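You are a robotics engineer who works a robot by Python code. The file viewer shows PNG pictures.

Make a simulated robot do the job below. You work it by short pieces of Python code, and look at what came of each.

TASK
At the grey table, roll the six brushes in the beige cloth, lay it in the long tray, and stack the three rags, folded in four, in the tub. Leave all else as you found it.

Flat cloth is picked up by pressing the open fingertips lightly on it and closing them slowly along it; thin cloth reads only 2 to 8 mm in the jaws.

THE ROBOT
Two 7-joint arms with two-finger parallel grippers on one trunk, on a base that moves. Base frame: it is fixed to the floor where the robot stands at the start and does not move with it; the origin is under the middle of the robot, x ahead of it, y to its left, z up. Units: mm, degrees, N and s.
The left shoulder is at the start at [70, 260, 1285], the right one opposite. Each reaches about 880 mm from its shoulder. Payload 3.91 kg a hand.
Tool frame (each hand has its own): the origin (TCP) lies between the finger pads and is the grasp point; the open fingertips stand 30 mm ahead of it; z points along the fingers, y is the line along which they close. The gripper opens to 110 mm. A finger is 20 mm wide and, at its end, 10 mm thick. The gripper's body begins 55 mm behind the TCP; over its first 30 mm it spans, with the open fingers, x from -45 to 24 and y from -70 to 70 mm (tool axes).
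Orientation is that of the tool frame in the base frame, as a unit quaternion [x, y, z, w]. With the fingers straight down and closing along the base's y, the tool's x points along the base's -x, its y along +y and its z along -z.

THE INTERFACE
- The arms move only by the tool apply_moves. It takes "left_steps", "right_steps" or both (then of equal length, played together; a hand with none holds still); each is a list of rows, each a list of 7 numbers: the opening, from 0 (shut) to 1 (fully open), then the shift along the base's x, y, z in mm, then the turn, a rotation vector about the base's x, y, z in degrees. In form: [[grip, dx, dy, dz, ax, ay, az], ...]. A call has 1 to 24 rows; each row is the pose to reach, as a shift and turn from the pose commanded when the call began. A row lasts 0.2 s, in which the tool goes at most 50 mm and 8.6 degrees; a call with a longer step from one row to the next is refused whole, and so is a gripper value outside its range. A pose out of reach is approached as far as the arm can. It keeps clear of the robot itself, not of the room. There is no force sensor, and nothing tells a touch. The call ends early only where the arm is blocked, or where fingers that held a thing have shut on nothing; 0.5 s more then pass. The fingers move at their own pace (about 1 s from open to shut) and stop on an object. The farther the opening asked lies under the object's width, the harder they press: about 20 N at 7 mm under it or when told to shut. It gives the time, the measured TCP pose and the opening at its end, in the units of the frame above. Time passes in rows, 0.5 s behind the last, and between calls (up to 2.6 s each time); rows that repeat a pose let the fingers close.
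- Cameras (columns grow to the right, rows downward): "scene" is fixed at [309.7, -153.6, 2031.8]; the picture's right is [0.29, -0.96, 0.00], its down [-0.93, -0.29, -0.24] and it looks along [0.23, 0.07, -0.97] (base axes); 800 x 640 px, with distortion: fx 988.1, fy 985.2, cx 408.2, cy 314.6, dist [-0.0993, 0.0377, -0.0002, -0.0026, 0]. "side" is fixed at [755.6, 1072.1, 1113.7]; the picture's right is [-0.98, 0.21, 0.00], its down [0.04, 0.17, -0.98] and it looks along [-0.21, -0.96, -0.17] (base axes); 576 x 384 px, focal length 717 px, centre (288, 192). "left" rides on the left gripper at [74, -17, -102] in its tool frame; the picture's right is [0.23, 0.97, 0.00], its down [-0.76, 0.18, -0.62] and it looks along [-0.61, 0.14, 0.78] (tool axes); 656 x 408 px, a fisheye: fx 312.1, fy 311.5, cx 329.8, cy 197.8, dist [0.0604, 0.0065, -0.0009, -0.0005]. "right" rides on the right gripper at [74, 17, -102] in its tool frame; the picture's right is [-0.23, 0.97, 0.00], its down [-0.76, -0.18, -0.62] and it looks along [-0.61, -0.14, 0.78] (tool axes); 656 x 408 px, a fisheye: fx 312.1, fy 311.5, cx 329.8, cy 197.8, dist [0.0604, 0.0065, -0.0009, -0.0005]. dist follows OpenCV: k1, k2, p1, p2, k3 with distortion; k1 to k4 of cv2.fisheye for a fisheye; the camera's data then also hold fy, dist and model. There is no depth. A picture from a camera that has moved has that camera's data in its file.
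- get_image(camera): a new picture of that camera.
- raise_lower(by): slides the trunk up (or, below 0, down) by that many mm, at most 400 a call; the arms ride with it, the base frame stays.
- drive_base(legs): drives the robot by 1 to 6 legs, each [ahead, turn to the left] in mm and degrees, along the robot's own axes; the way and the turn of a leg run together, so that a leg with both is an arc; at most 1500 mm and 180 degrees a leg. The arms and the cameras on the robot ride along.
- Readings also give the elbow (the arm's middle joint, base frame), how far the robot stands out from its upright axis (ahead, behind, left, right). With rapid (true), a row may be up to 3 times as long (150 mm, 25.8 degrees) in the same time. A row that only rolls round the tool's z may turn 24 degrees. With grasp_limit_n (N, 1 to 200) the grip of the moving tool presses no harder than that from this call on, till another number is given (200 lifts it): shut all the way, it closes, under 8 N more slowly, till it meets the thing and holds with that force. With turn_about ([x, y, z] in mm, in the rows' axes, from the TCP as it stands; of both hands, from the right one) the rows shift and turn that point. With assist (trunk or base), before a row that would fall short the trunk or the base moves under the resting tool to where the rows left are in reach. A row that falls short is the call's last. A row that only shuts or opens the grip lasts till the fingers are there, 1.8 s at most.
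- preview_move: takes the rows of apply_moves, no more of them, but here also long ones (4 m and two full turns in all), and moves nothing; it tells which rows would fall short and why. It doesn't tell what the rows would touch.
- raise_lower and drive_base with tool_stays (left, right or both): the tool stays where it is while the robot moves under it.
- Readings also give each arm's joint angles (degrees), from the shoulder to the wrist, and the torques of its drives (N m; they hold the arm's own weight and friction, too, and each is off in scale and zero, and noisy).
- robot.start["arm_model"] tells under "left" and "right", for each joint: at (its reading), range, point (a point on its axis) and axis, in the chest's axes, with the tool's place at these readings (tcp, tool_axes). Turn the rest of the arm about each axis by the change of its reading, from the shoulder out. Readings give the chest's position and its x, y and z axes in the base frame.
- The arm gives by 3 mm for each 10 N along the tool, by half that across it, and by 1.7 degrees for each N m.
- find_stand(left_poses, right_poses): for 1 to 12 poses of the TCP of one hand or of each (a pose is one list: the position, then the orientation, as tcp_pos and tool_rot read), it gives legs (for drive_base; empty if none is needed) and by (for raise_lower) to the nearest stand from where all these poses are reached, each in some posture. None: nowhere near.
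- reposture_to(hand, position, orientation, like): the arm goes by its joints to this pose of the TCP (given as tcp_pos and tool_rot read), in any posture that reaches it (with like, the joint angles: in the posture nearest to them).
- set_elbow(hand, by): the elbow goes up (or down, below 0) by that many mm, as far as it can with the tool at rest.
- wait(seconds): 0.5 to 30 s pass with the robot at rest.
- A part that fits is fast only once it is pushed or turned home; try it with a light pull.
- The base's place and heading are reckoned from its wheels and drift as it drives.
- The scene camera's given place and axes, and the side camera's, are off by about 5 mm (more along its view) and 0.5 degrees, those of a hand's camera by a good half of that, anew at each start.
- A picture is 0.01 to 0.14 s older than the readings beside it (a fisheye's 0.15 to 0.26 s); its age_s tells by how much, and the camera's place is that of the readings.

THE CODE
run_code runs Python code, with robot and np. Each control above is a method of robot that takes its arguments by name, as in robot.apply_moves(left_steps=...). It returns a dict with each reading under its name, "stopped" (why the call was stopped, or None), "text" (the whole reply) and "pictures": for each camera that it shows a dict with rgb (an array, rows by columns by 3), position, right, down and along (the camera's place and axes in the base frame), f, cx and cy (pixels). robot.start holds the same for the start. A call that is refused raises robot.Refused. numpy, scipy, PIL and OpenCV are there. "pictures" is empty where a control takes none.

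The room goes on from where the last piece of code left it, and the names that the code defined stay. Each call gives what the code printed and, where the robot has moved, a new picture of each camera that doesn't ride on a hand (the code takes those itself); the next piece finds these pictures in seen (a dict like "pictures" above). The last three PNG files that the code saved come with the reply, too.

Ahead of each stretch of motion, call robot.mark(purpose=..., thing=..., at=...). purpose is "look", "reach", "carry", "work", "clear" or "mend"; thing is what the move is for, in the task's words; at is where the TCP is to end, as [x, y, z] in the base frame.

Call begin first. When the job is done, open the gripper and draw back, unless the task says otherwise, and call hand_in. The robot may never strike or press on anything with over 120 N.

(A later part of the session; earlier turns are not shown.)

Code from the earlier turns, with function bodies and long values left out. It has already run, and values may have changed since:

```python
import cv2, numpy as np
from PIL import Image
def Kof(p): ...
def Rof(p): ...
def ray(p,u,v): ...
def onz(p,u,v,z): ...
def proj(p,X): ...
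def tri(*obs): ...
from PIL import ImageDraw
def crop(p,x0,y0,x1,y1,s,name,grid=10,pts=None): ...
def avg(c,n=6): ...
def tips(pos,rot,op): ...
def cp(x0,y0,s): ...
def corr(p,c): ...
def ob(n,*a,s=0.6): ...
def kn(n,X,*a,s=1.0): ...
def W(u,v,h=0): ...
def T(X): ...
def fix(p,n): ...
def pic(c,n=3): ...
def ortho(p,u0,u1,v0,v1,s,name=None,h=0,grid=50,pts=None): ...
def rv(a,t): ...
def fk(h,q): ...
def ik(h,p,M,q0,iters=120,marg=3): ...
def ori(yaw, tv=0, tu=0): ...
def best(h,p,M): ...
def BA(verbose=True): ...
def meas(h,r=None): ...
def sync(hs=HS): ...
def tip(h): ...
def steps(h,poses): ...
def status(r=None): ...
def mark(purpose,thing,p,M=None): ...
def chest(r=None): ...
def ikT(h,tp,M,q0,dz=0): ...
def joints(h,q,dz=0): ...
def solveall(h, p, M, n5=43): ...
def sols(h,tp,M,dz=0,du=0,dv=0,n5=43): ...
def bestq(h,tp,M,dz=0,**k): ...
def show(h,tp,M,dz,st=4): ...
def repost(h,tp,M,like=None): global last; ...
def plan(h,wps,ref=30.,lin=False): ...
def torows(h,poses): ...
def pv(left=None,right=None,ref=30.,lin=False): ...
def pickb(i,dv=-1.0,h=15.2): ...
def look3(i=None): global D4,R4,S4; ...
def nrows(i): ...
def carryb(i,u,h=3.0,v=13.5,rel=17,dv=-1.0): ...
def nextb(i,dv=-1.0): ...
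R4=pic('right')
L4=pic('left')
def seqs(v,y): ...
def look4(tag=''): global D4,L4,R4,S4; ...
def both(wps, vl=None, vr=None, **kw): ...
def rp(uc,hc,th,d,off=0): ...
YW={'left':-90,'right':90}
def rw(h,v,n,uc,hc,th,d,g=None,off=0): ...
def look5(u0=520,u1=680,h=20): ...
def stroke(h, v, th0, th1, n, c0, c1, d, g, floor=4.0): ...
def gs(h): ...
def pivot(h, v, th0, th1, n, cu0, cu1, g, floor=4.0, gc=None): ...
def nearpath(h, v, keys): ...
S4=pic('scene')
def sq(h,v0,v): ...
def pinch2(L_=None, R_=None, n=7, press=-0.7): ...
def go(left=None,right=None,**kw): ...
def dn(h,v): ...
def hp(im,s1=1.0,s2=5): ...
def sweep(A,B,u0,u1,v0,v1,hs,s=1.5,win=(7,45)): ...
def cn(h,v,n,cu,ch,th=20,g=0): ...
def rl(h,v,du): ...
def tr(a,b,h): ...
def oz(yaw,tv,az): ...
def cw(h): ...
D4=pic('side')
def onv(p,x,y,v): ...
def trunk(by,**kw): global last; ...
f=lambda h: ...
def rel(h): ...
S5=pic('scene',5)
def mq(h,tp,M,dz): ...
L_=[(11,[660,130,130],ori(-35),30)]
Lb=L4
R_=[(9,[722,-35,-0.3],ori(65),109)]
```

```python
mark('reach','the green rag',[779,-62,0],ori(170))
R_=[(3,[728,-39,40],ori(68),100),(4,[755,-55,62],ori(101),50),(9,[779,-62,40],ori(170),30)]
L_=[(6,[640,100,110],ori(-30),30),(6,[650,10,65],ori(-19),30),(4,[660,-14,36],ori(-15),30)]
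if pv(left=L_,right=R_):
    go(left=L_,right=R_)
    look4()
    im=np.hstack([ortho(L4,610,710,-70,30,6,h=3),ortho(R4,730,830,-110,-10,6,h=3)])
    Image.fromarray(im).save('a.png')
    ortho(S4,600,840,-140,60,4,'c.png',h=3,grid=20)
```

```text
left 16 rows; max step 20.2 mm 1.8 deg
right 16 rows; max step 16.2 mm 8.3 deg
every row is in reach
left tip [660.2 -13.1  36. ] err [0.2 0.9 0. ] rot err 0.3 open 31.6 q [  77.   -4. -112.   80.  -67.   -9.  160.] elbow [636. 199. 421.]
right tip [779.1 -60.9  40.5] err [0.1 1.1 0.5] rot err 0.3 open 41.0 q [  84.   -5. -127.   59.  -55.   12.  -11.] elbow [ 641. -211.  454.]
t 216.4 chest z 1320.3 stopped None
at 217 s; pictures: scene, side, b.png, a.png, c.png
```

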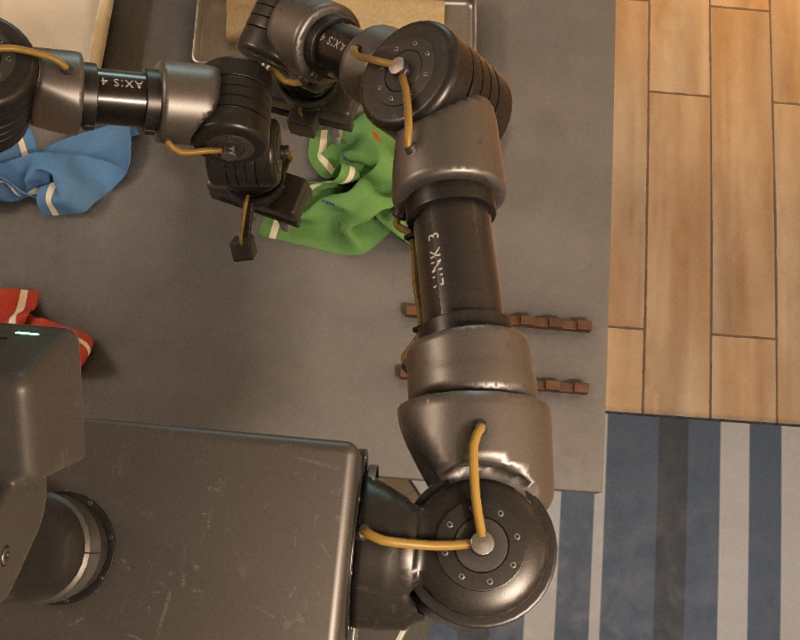

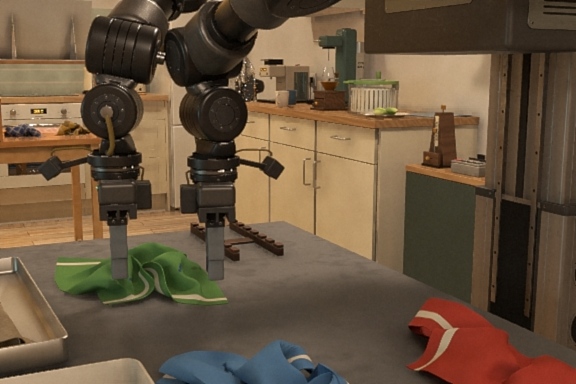

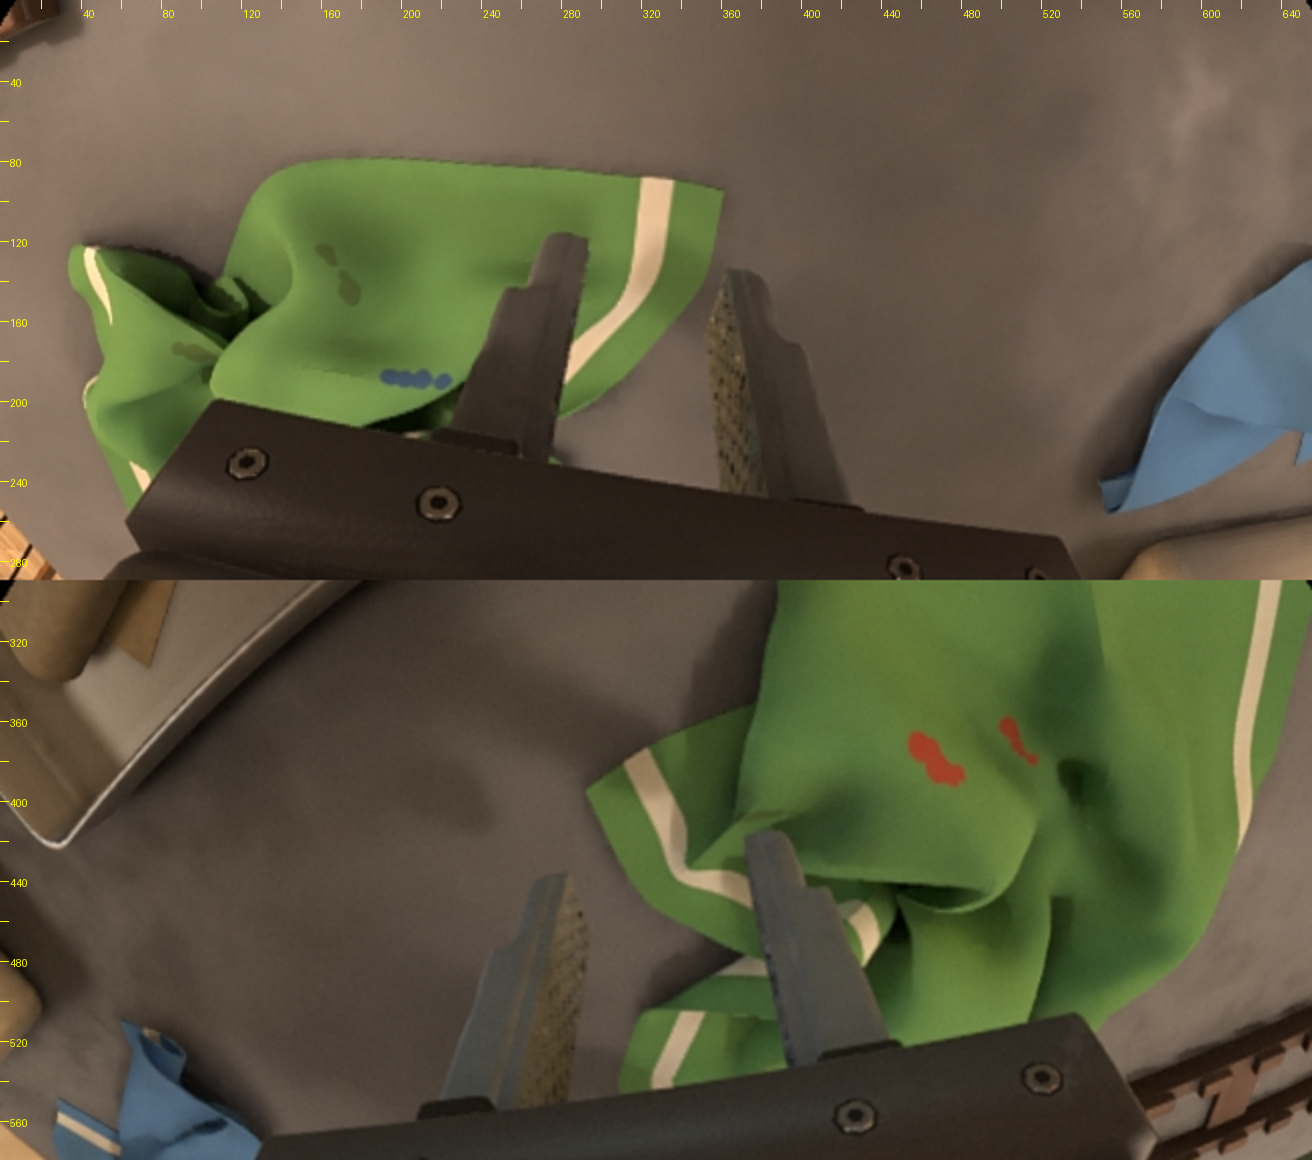

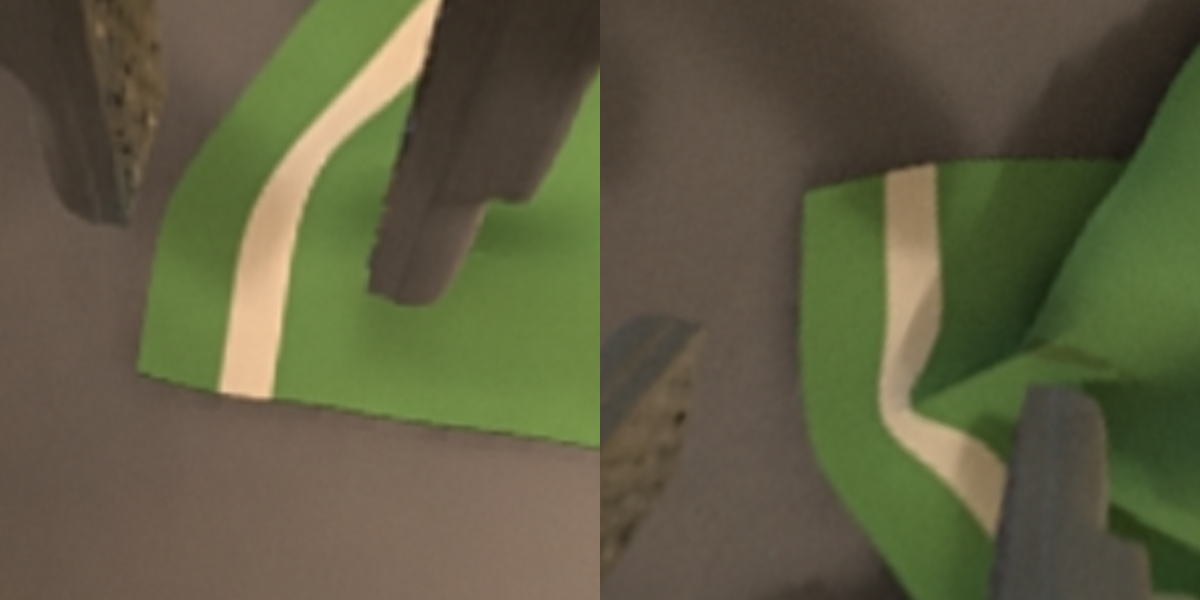

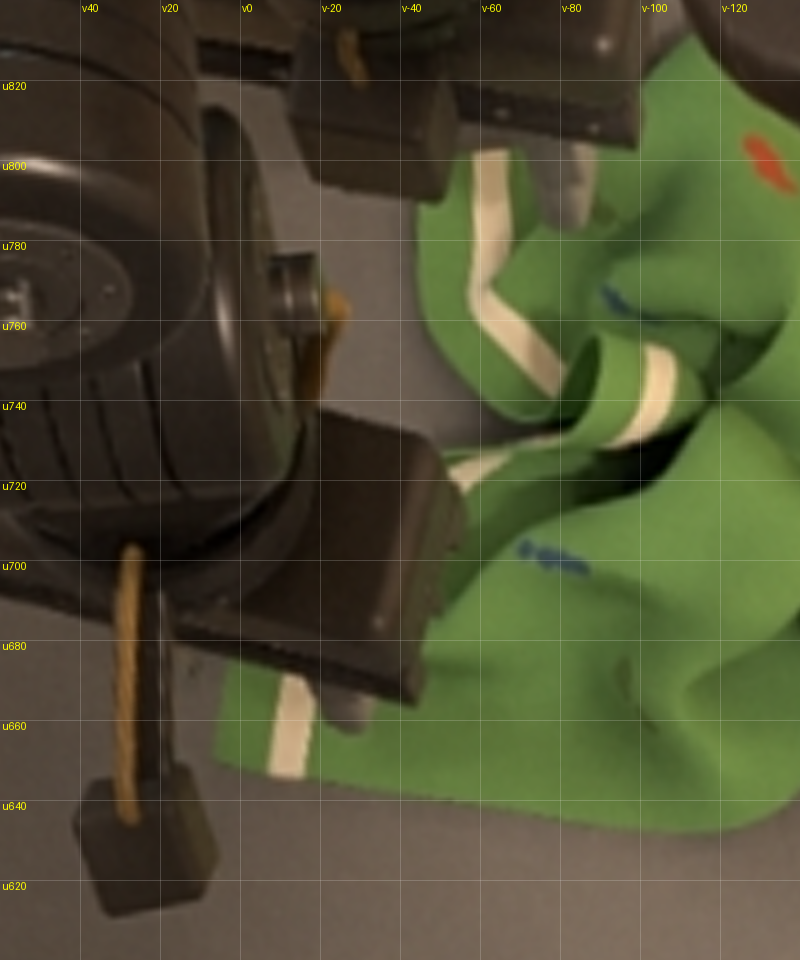

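```python
go(left=[(3,[660,-15,8],None,30),(2,[660,-16,-0.4],None,30),(1,)],
   right=[(3,[790,-54,7],ori(165),22),(2,[789,-59,-0.4],None,22),(1,)],grasp_limit_n=200)
go(left=[(7,[658,-24,-0.4],None,0),(2,)],right=[(7,[788,-63,-0.4],None,0),(2,)],lin=True)
look4()
crop(D4,40,180,300,340,5,'c.png')
```

```text
left tip [659.7 -15.5   1.7] err [-0.3  0.5  2.1] rot err 0.3 open 28.5 q [  74.   -5. -114.   74.  -64.  -10.  156.] elbow [627. 191. 397.]
right tip [788.4 -57.7   1.5] err [-0.6  1.3  1.9] rot err 0.3 open 21.8 q [  77.   -8. -127.   44.  -56.   14.  -14.] elbow [ 627. -186.  411.]
t 218.3 chest z 1320.4 stopped None
left tip [658.3 -22.5   1.8] err [0.3 1.5 2.2] rot err 0.5 open 2.7 q [  73.   -6. -114.   74.  -64.  -10.  156.] elbow [625. 184. 396.]
right tip [787.7 -60.8   1.6] err [-0.3  2.2  2. ] rot err 0.3 open 2.3 q [  77.   -8. -126.   46.  -56.   13.  -14.] elbow [ 629. -192.  412.]
t 220.2 chest z 1320.3 stopped None
at 220 s; pictures: scene, side, b.png, c.png
```

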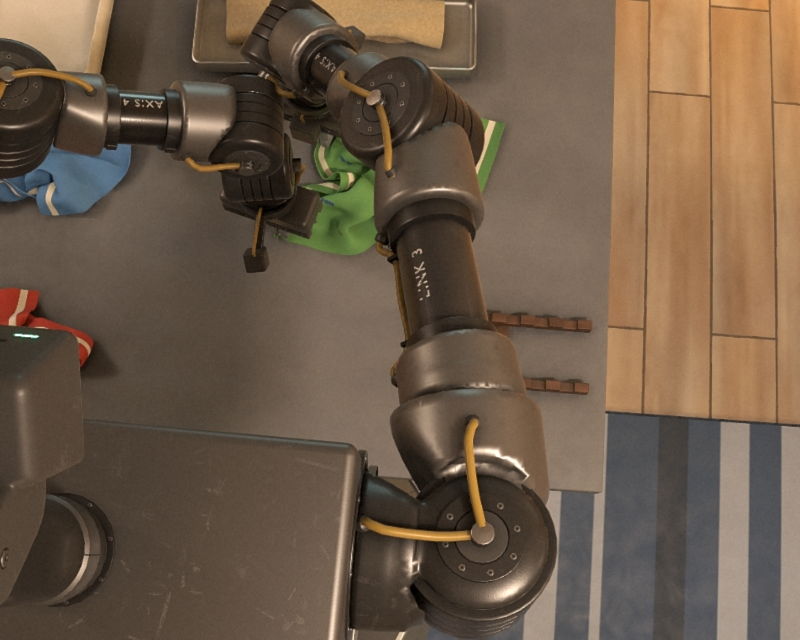

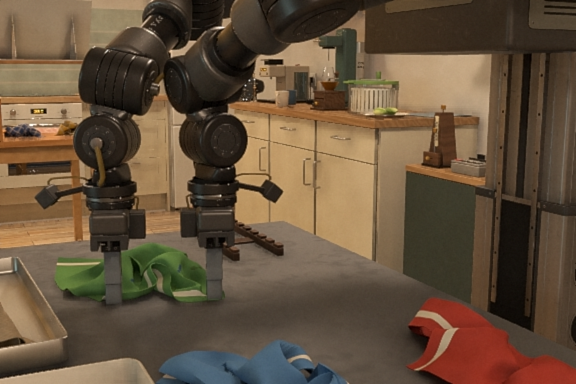

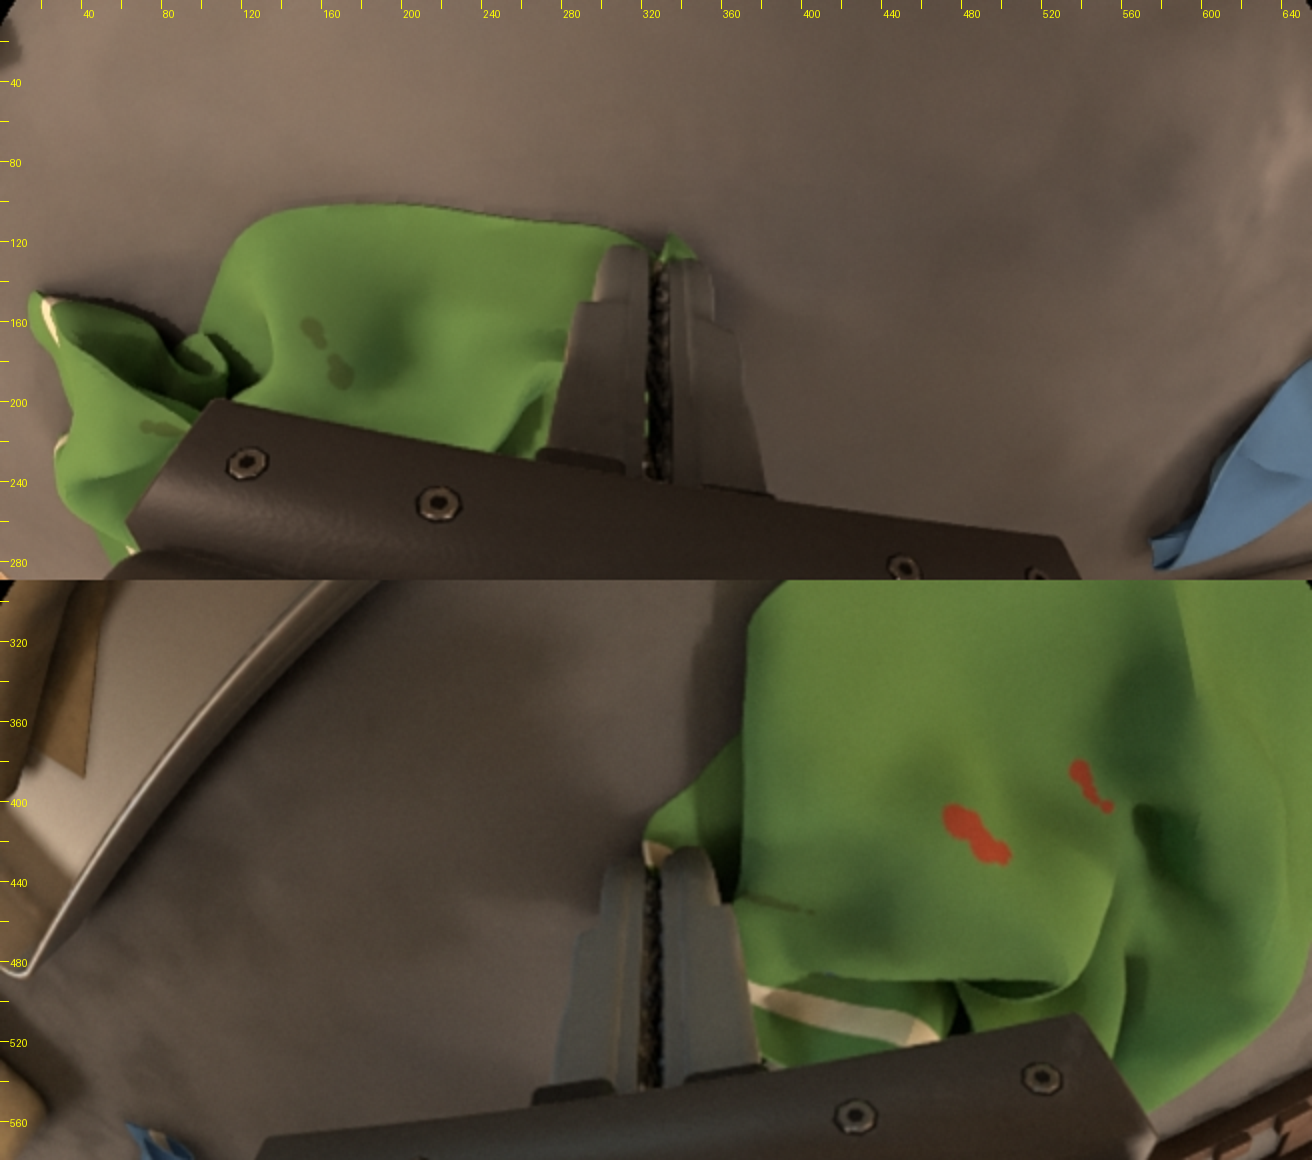

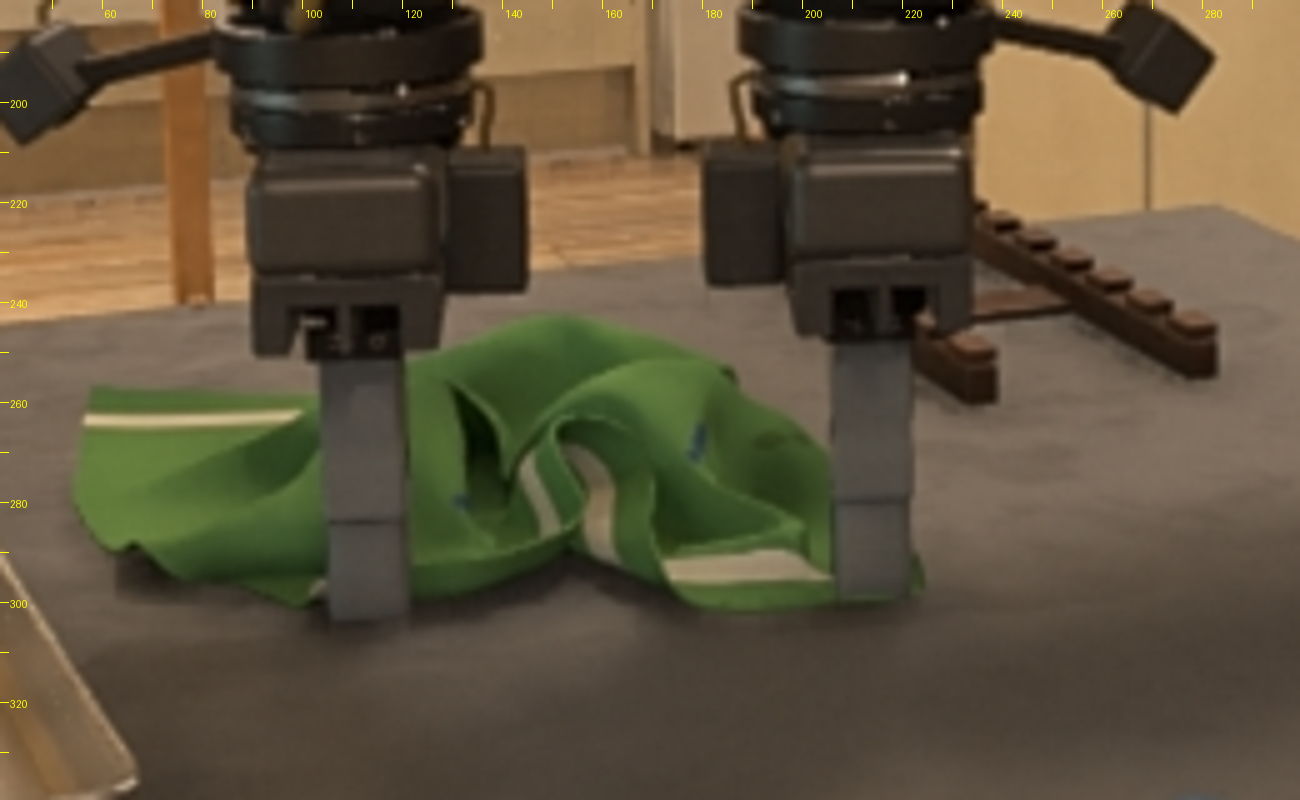

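```python
FR=dict(c=np.array([650.,0.]),az=52.)
def F(s,t,h):
    a=np.radians(FR['az']);e2=np.array([np.cos(a),np.sin(a)]);e1=np.array([np.sin(a),-np.cos(a)])
    p=FR['c']+s*e1+t*e2;return [p[0],p[1],h]
def Fi(p):
    a=np.radians(FR['az']);e2=np.array([np.cos(a),np.sin(a)]);e1=np.array([np.sin(a),-np.cos(a)])
    d=np.array(p[:2])-FR['c'];return np.array([d@e1,d@e2]+list(p[2:]))
SG={'left':-1,'right':1}
def FM(h,tv=0,ti=0): # tv>0: fingers toward +t ; ti>0: fingers toward the other hand
    return rv([0,0,1],np.radians(FR['az']))@ori(YW[h],tv,SG[h]*ti)
print(Fi(tip('left')),Fi(tip('right')))
mark('work','the green rag',F(-112,100,325),FM('left'))
L_=[(3,F(-2,-4,45),ori(-20),0),(6,F(-70,40,190),FM('left',0),0),(6,F(-112,100,325),FM('left',0),0),(2,)]
R_=[(3,F(142,42,45),ori(160),0),(6,F(125,60,190),FM('right',8),0),(6,F(112,100,325),FM('right',15),0),(2,)]
if pv(left=L_,right=R_):
    go(left=L_,right=R_)
    look4();crop(D4,40,0,380,384,3,'c.png')
```

```text
[ 21.1 -14.   -0.4] [147.5  35.3  -0.4]
left 17 rows; max step 33.6 mm 3.0 deg
right 17 rows; max step 30.5 mm 3.3 deg
every row is in reach
left tip [623.6 148.8 324.9] err [ 0.3  1.  -0.1] rot err 0.2 open 2.3 q [ 119.   24. -107.  126.  -70.   18.  154.] elbow [592. 378. 678.]
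right tip [800.8  10.2 324.3] err [ 1.   0.4 -0.7] rot err 0.3 open 2.3 q [ 107.    3. -101.   77.  -70.   13.   25.] elbow [ 636. -256.  617.]
t 224.8 chest z 1320.2 stopped None
at 225 s; pictures: scene, side, b.png, c.png
```

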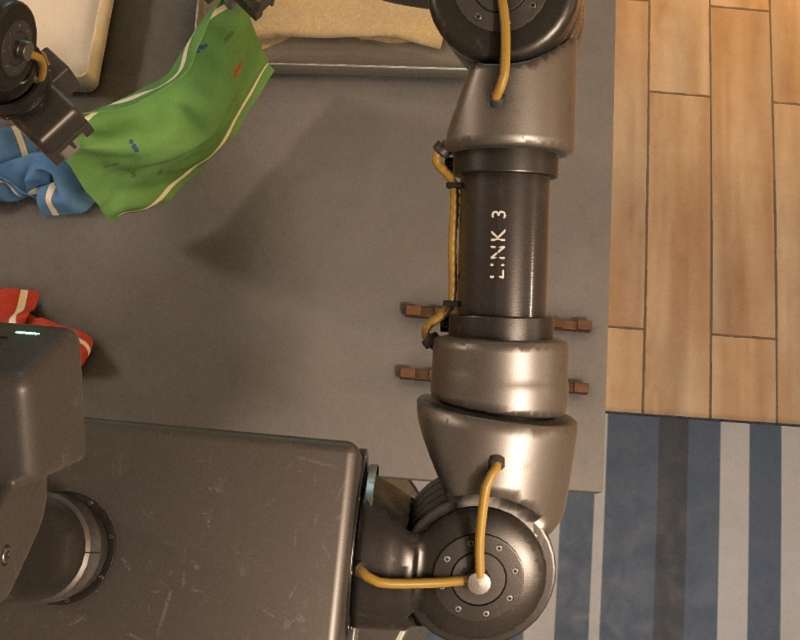

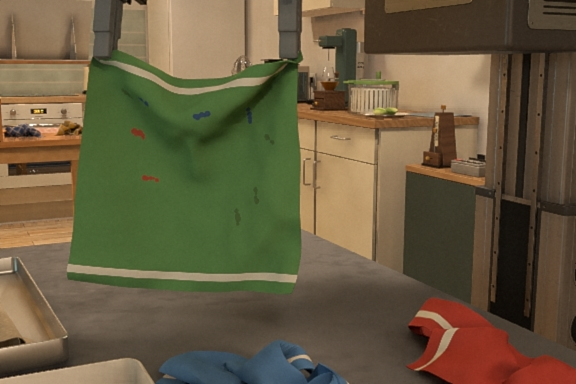

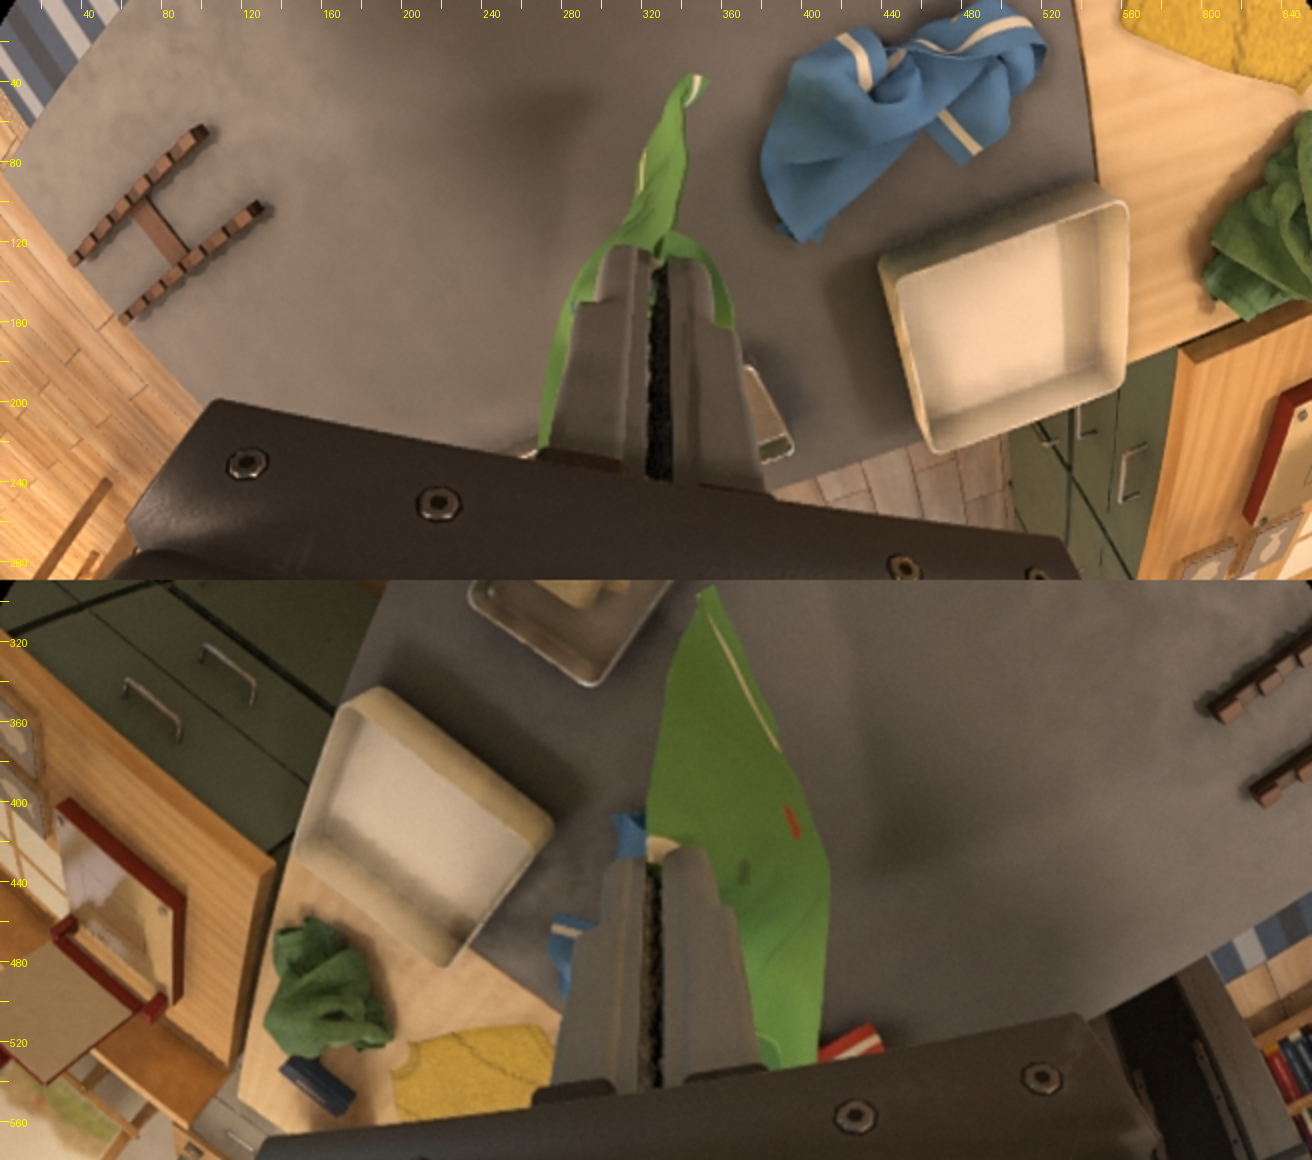

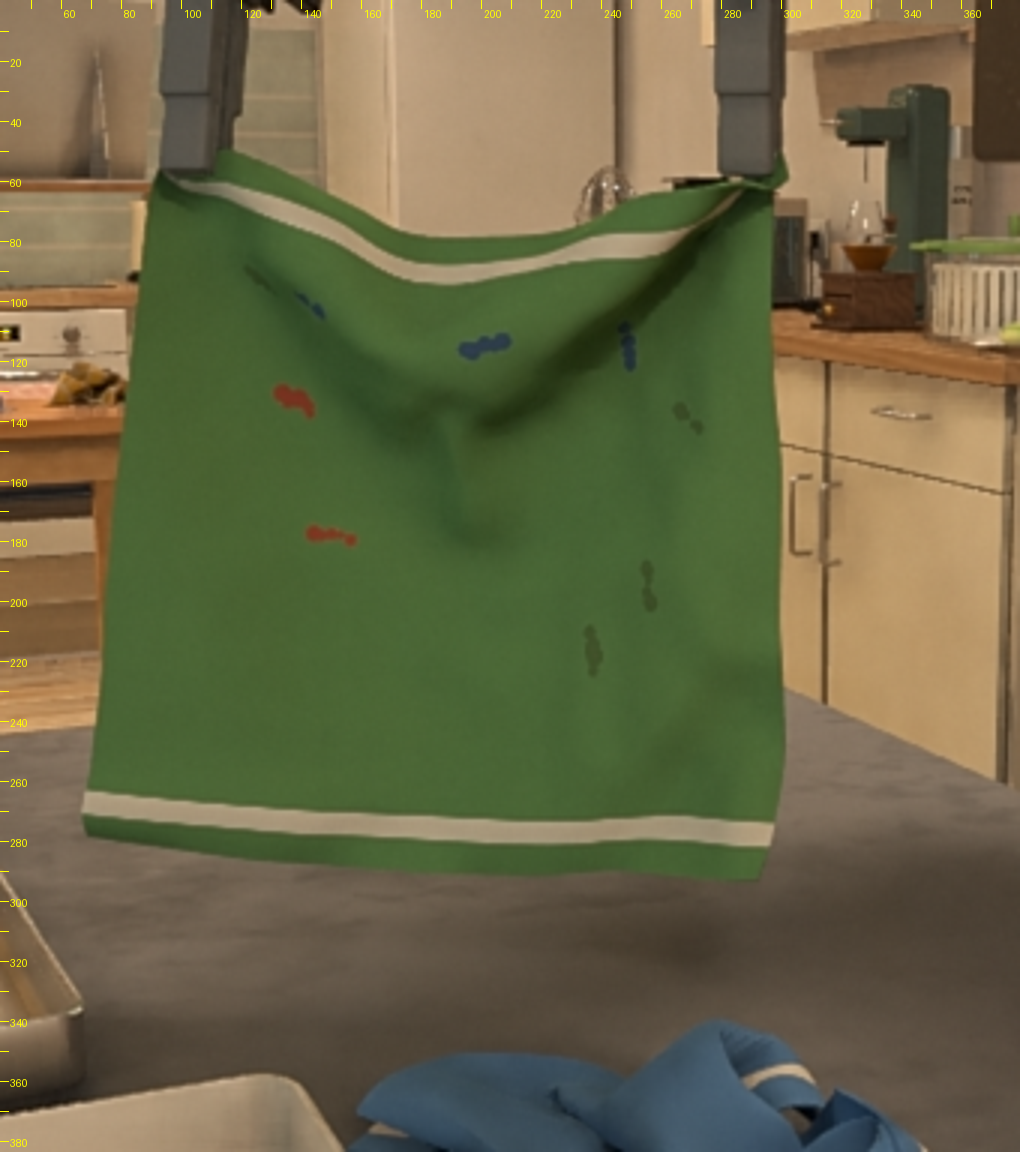

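```python
Lt,Rt=L4,R4
S4=pic('scene');D4=pic('side')
crop(S4,60,0,300,230,5,'a.png')
crop(D4,50,240,320,310,5,'c.png')
crop(Lt,420,70,580,240,6,'b.png')
```

```text
at 226 s; pictures: a.png, c.png, b.png
```

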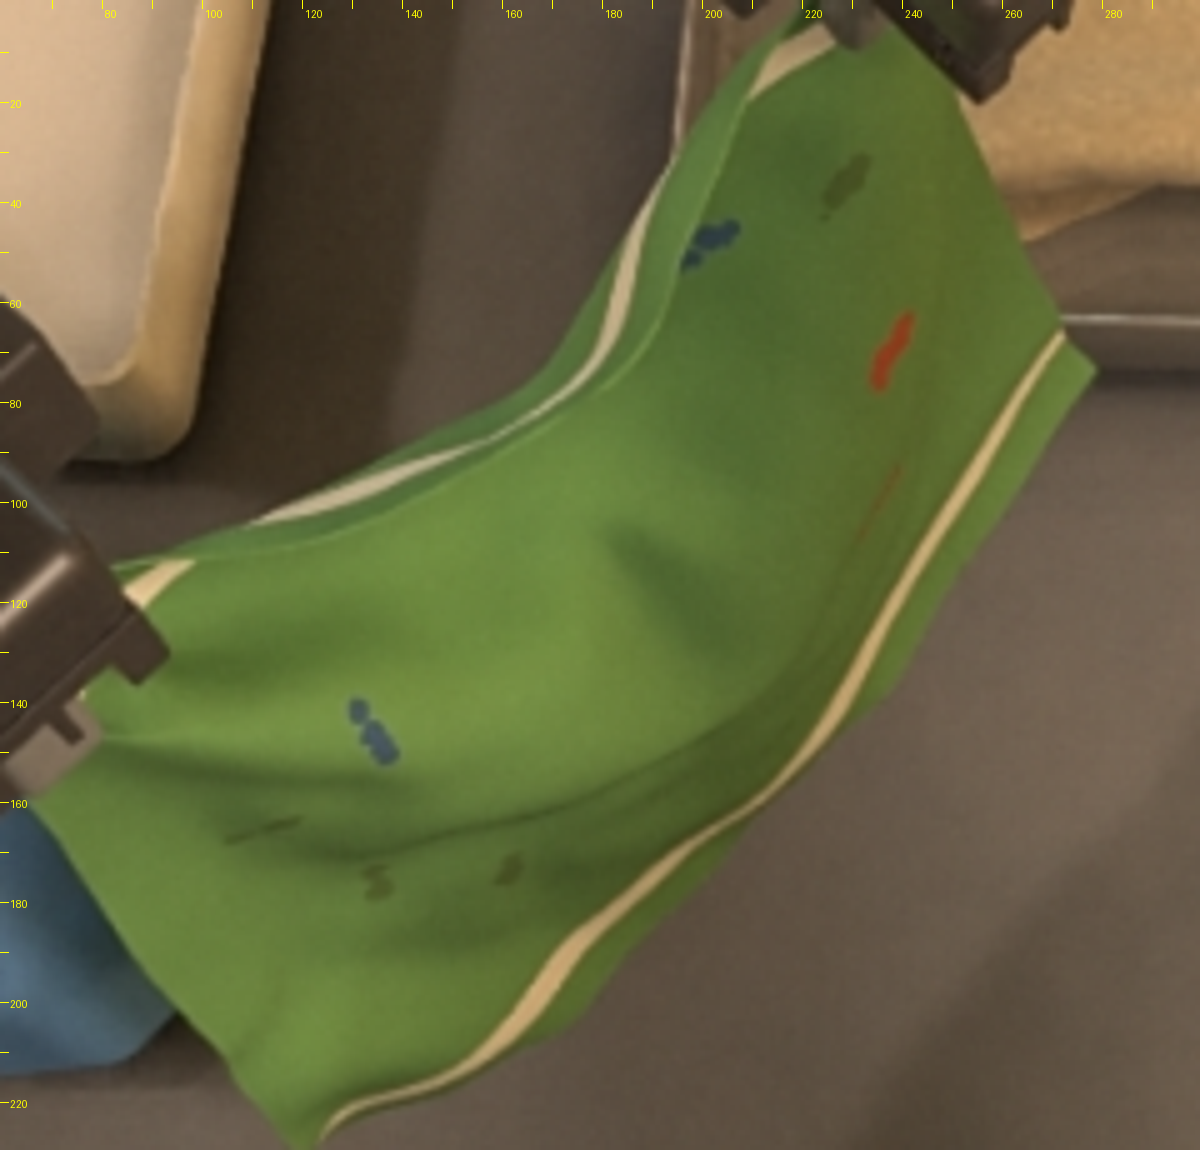

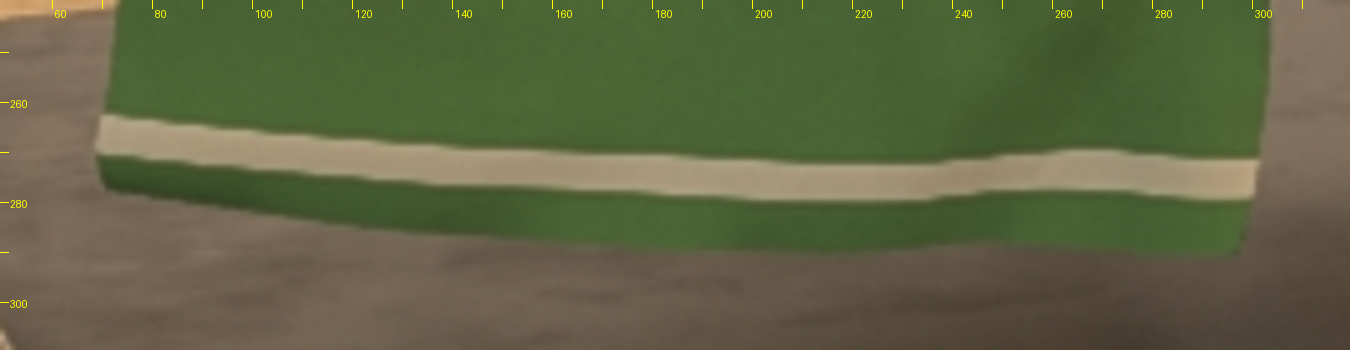

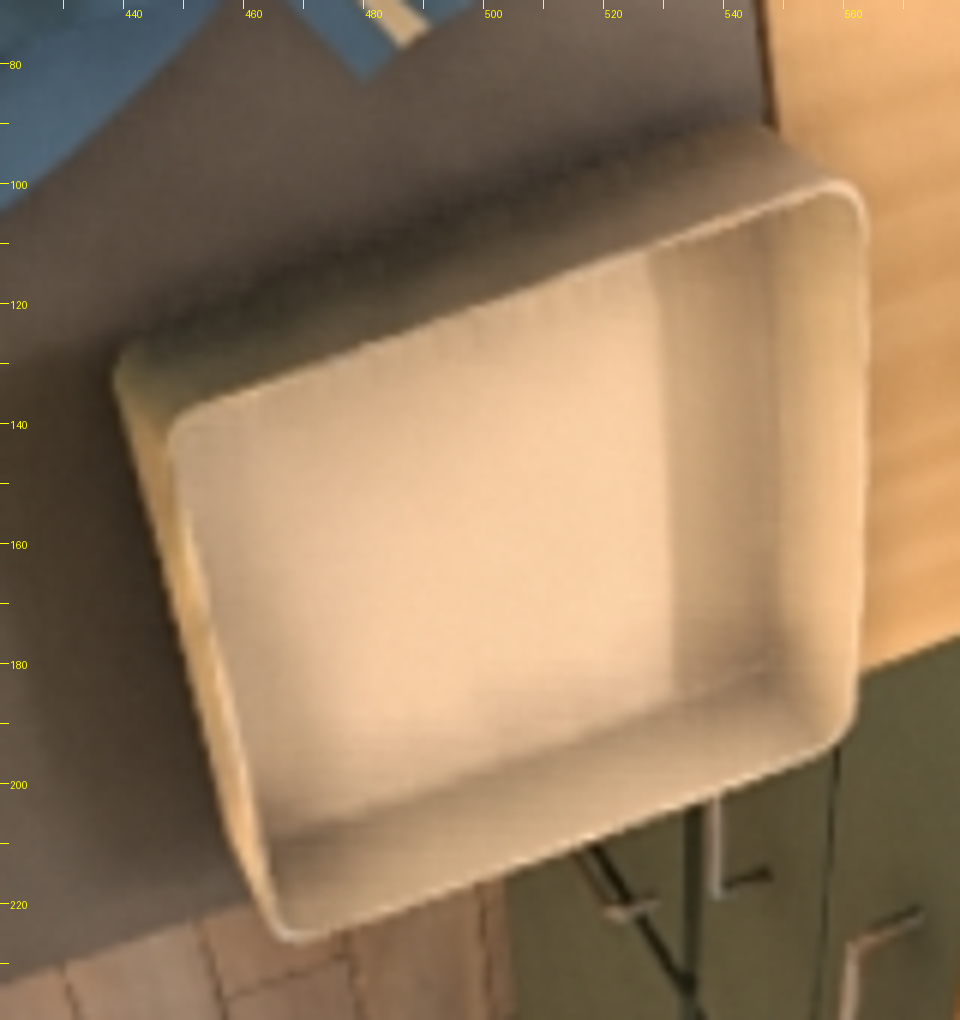

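```python
c=cp(60,0,5);d=cp(50,240,5)
for a,b in((c(1098,370),d(103,188)),(c(1062,333),d(97,135)),(c(322,1135),d(1257,178))):
    X,e=tri((S4,*a),(D4,*b));print(Fi(T(X)).round(1),e.round(1))
S4=pic('scene');D4=pic('side')
crop(S4,60,0,300,260,4,'a.png')
crop(D4,50,30,330,310,4,'c.png')
im=np.hstack([ortho(p,800,1070,220,490,2.5,h=55) for p in(Lt,Rt)]);im=np.vstack([im,np.hstack([ortho(p,800,1070,220,490,2.5,h=55) for p in(Lb,S5)])])
im=Image.fromarray(im);dd=ImageDraw.Draw(im,'RGBA')
for k in(0,675):
    for j in(0,675):
        for u in range(820,1070,40): dd.line([(j,k+(1070-u)*2.5),(j+675,k+(1070-u)*2.5)],fill=(0,255,255,70));dd.text((j+2,k+(1070-u)*2.5),str(u),fill=(255,255,0))
        for v in range(240,490,40): dd.line([(j+(490-v)*2.5,k),(j+(490-v)*2.5,k+675)],fill=(0,255,255,70));dd.text((j+(490-v)*2.5,k+2),str(v),fill=(255,255,0))
im.save('b.png')
```

```text
[161.3 121.4  58.1] [0.4 0.4]
[158.  128.4  73.8] [0.4 0.4]
[-122.2  107.3   76.4] [3.3 3.3]
at 226 s; pictures: a.png, c.png, b.png
```

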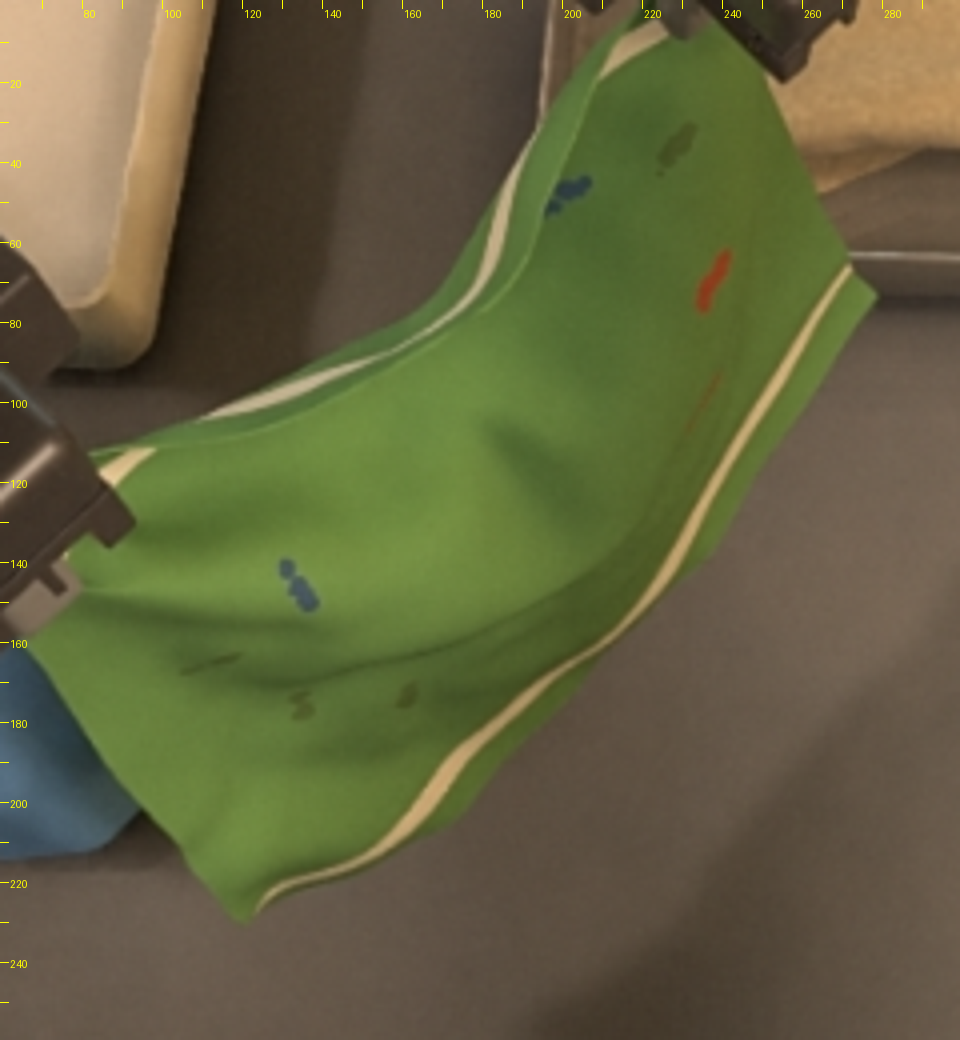

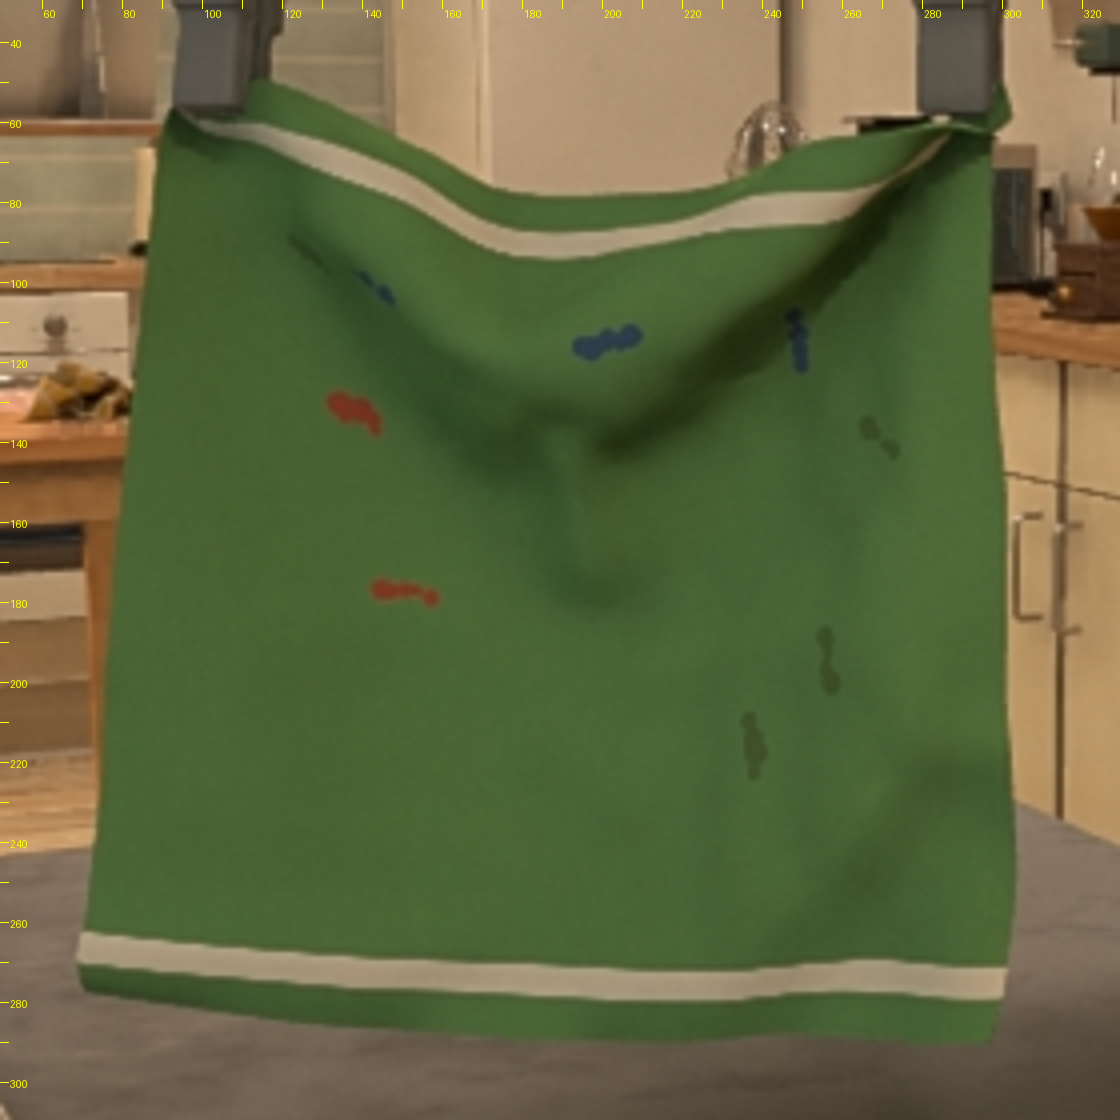

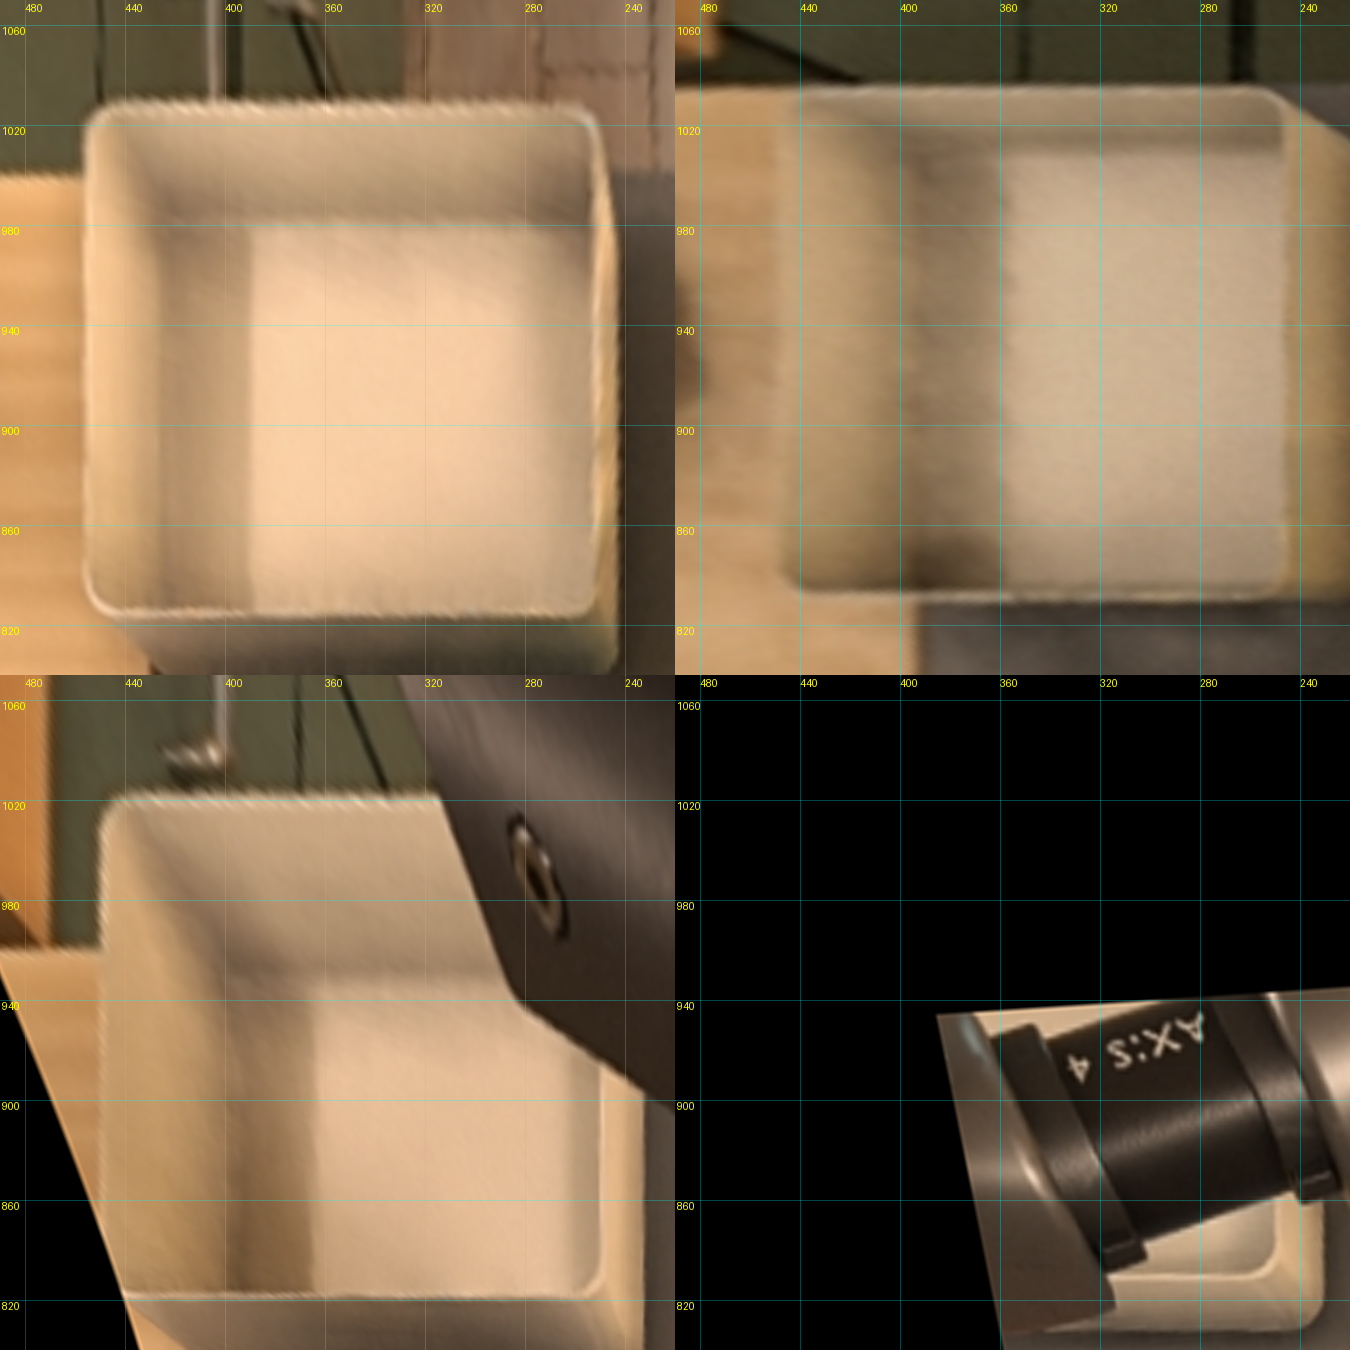

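```python
def pair(wps,S=128,ds=0,**kw):
    # wps: (rows,t,h,tv_left,tv_right,opening)
    f=lambda h,i:[(w[0],F(ds+SG[h]*S,w[1],w[2]),FM(h,w[i]),w[5]) if len(w)>1 else w for w in wps]
    return f('left',3),f('right',4)
L_,R_=pair([(4,100,276,0,15,0),(2,82,256,0,13,0),(3,28,235,-5,8,0),(4,-30,165,-10,0,0),(4,-72,110,-12,0,0)])
mark('work','the green rag',F(-128,62,6),FM('left'))
if pv(left=L_,right=R_):
    go(left=L_,right=R_)
    look4();crop(D4,40,100,420,384,3,'c.png')
    ortho(S4,450,880,-200,220,2.5,'a.png',h=2,pts=[F(s,90,0) for s in(-144,0,144)])
```

```text
left 17 rows; max step 24.2 mm 1.7 deg
right 17 rows; max step 23.9 mm 2.0 deg
every row is in reach
left tip [504.5  22.7 109.9] err [-0.3  0.6 -0.1] rot err 0.4 open 2.3 q [  86.    6. -115.  124.  -59.  -15.  165.] elbow [649. 264. 473.]
right tip [ 706.4 -134.8  109.6] err [-0.2  0.7 -0.4] rot err 0.3 open 2.3 q [  89.   15. -113.   95.  -67.   -3.   27.] elbow [ 642. -339.  494.]
t 229.6 chest z 1320.5 stopped None
at 230 s; pictures: scene, side, b.png, c.png, a.png
```

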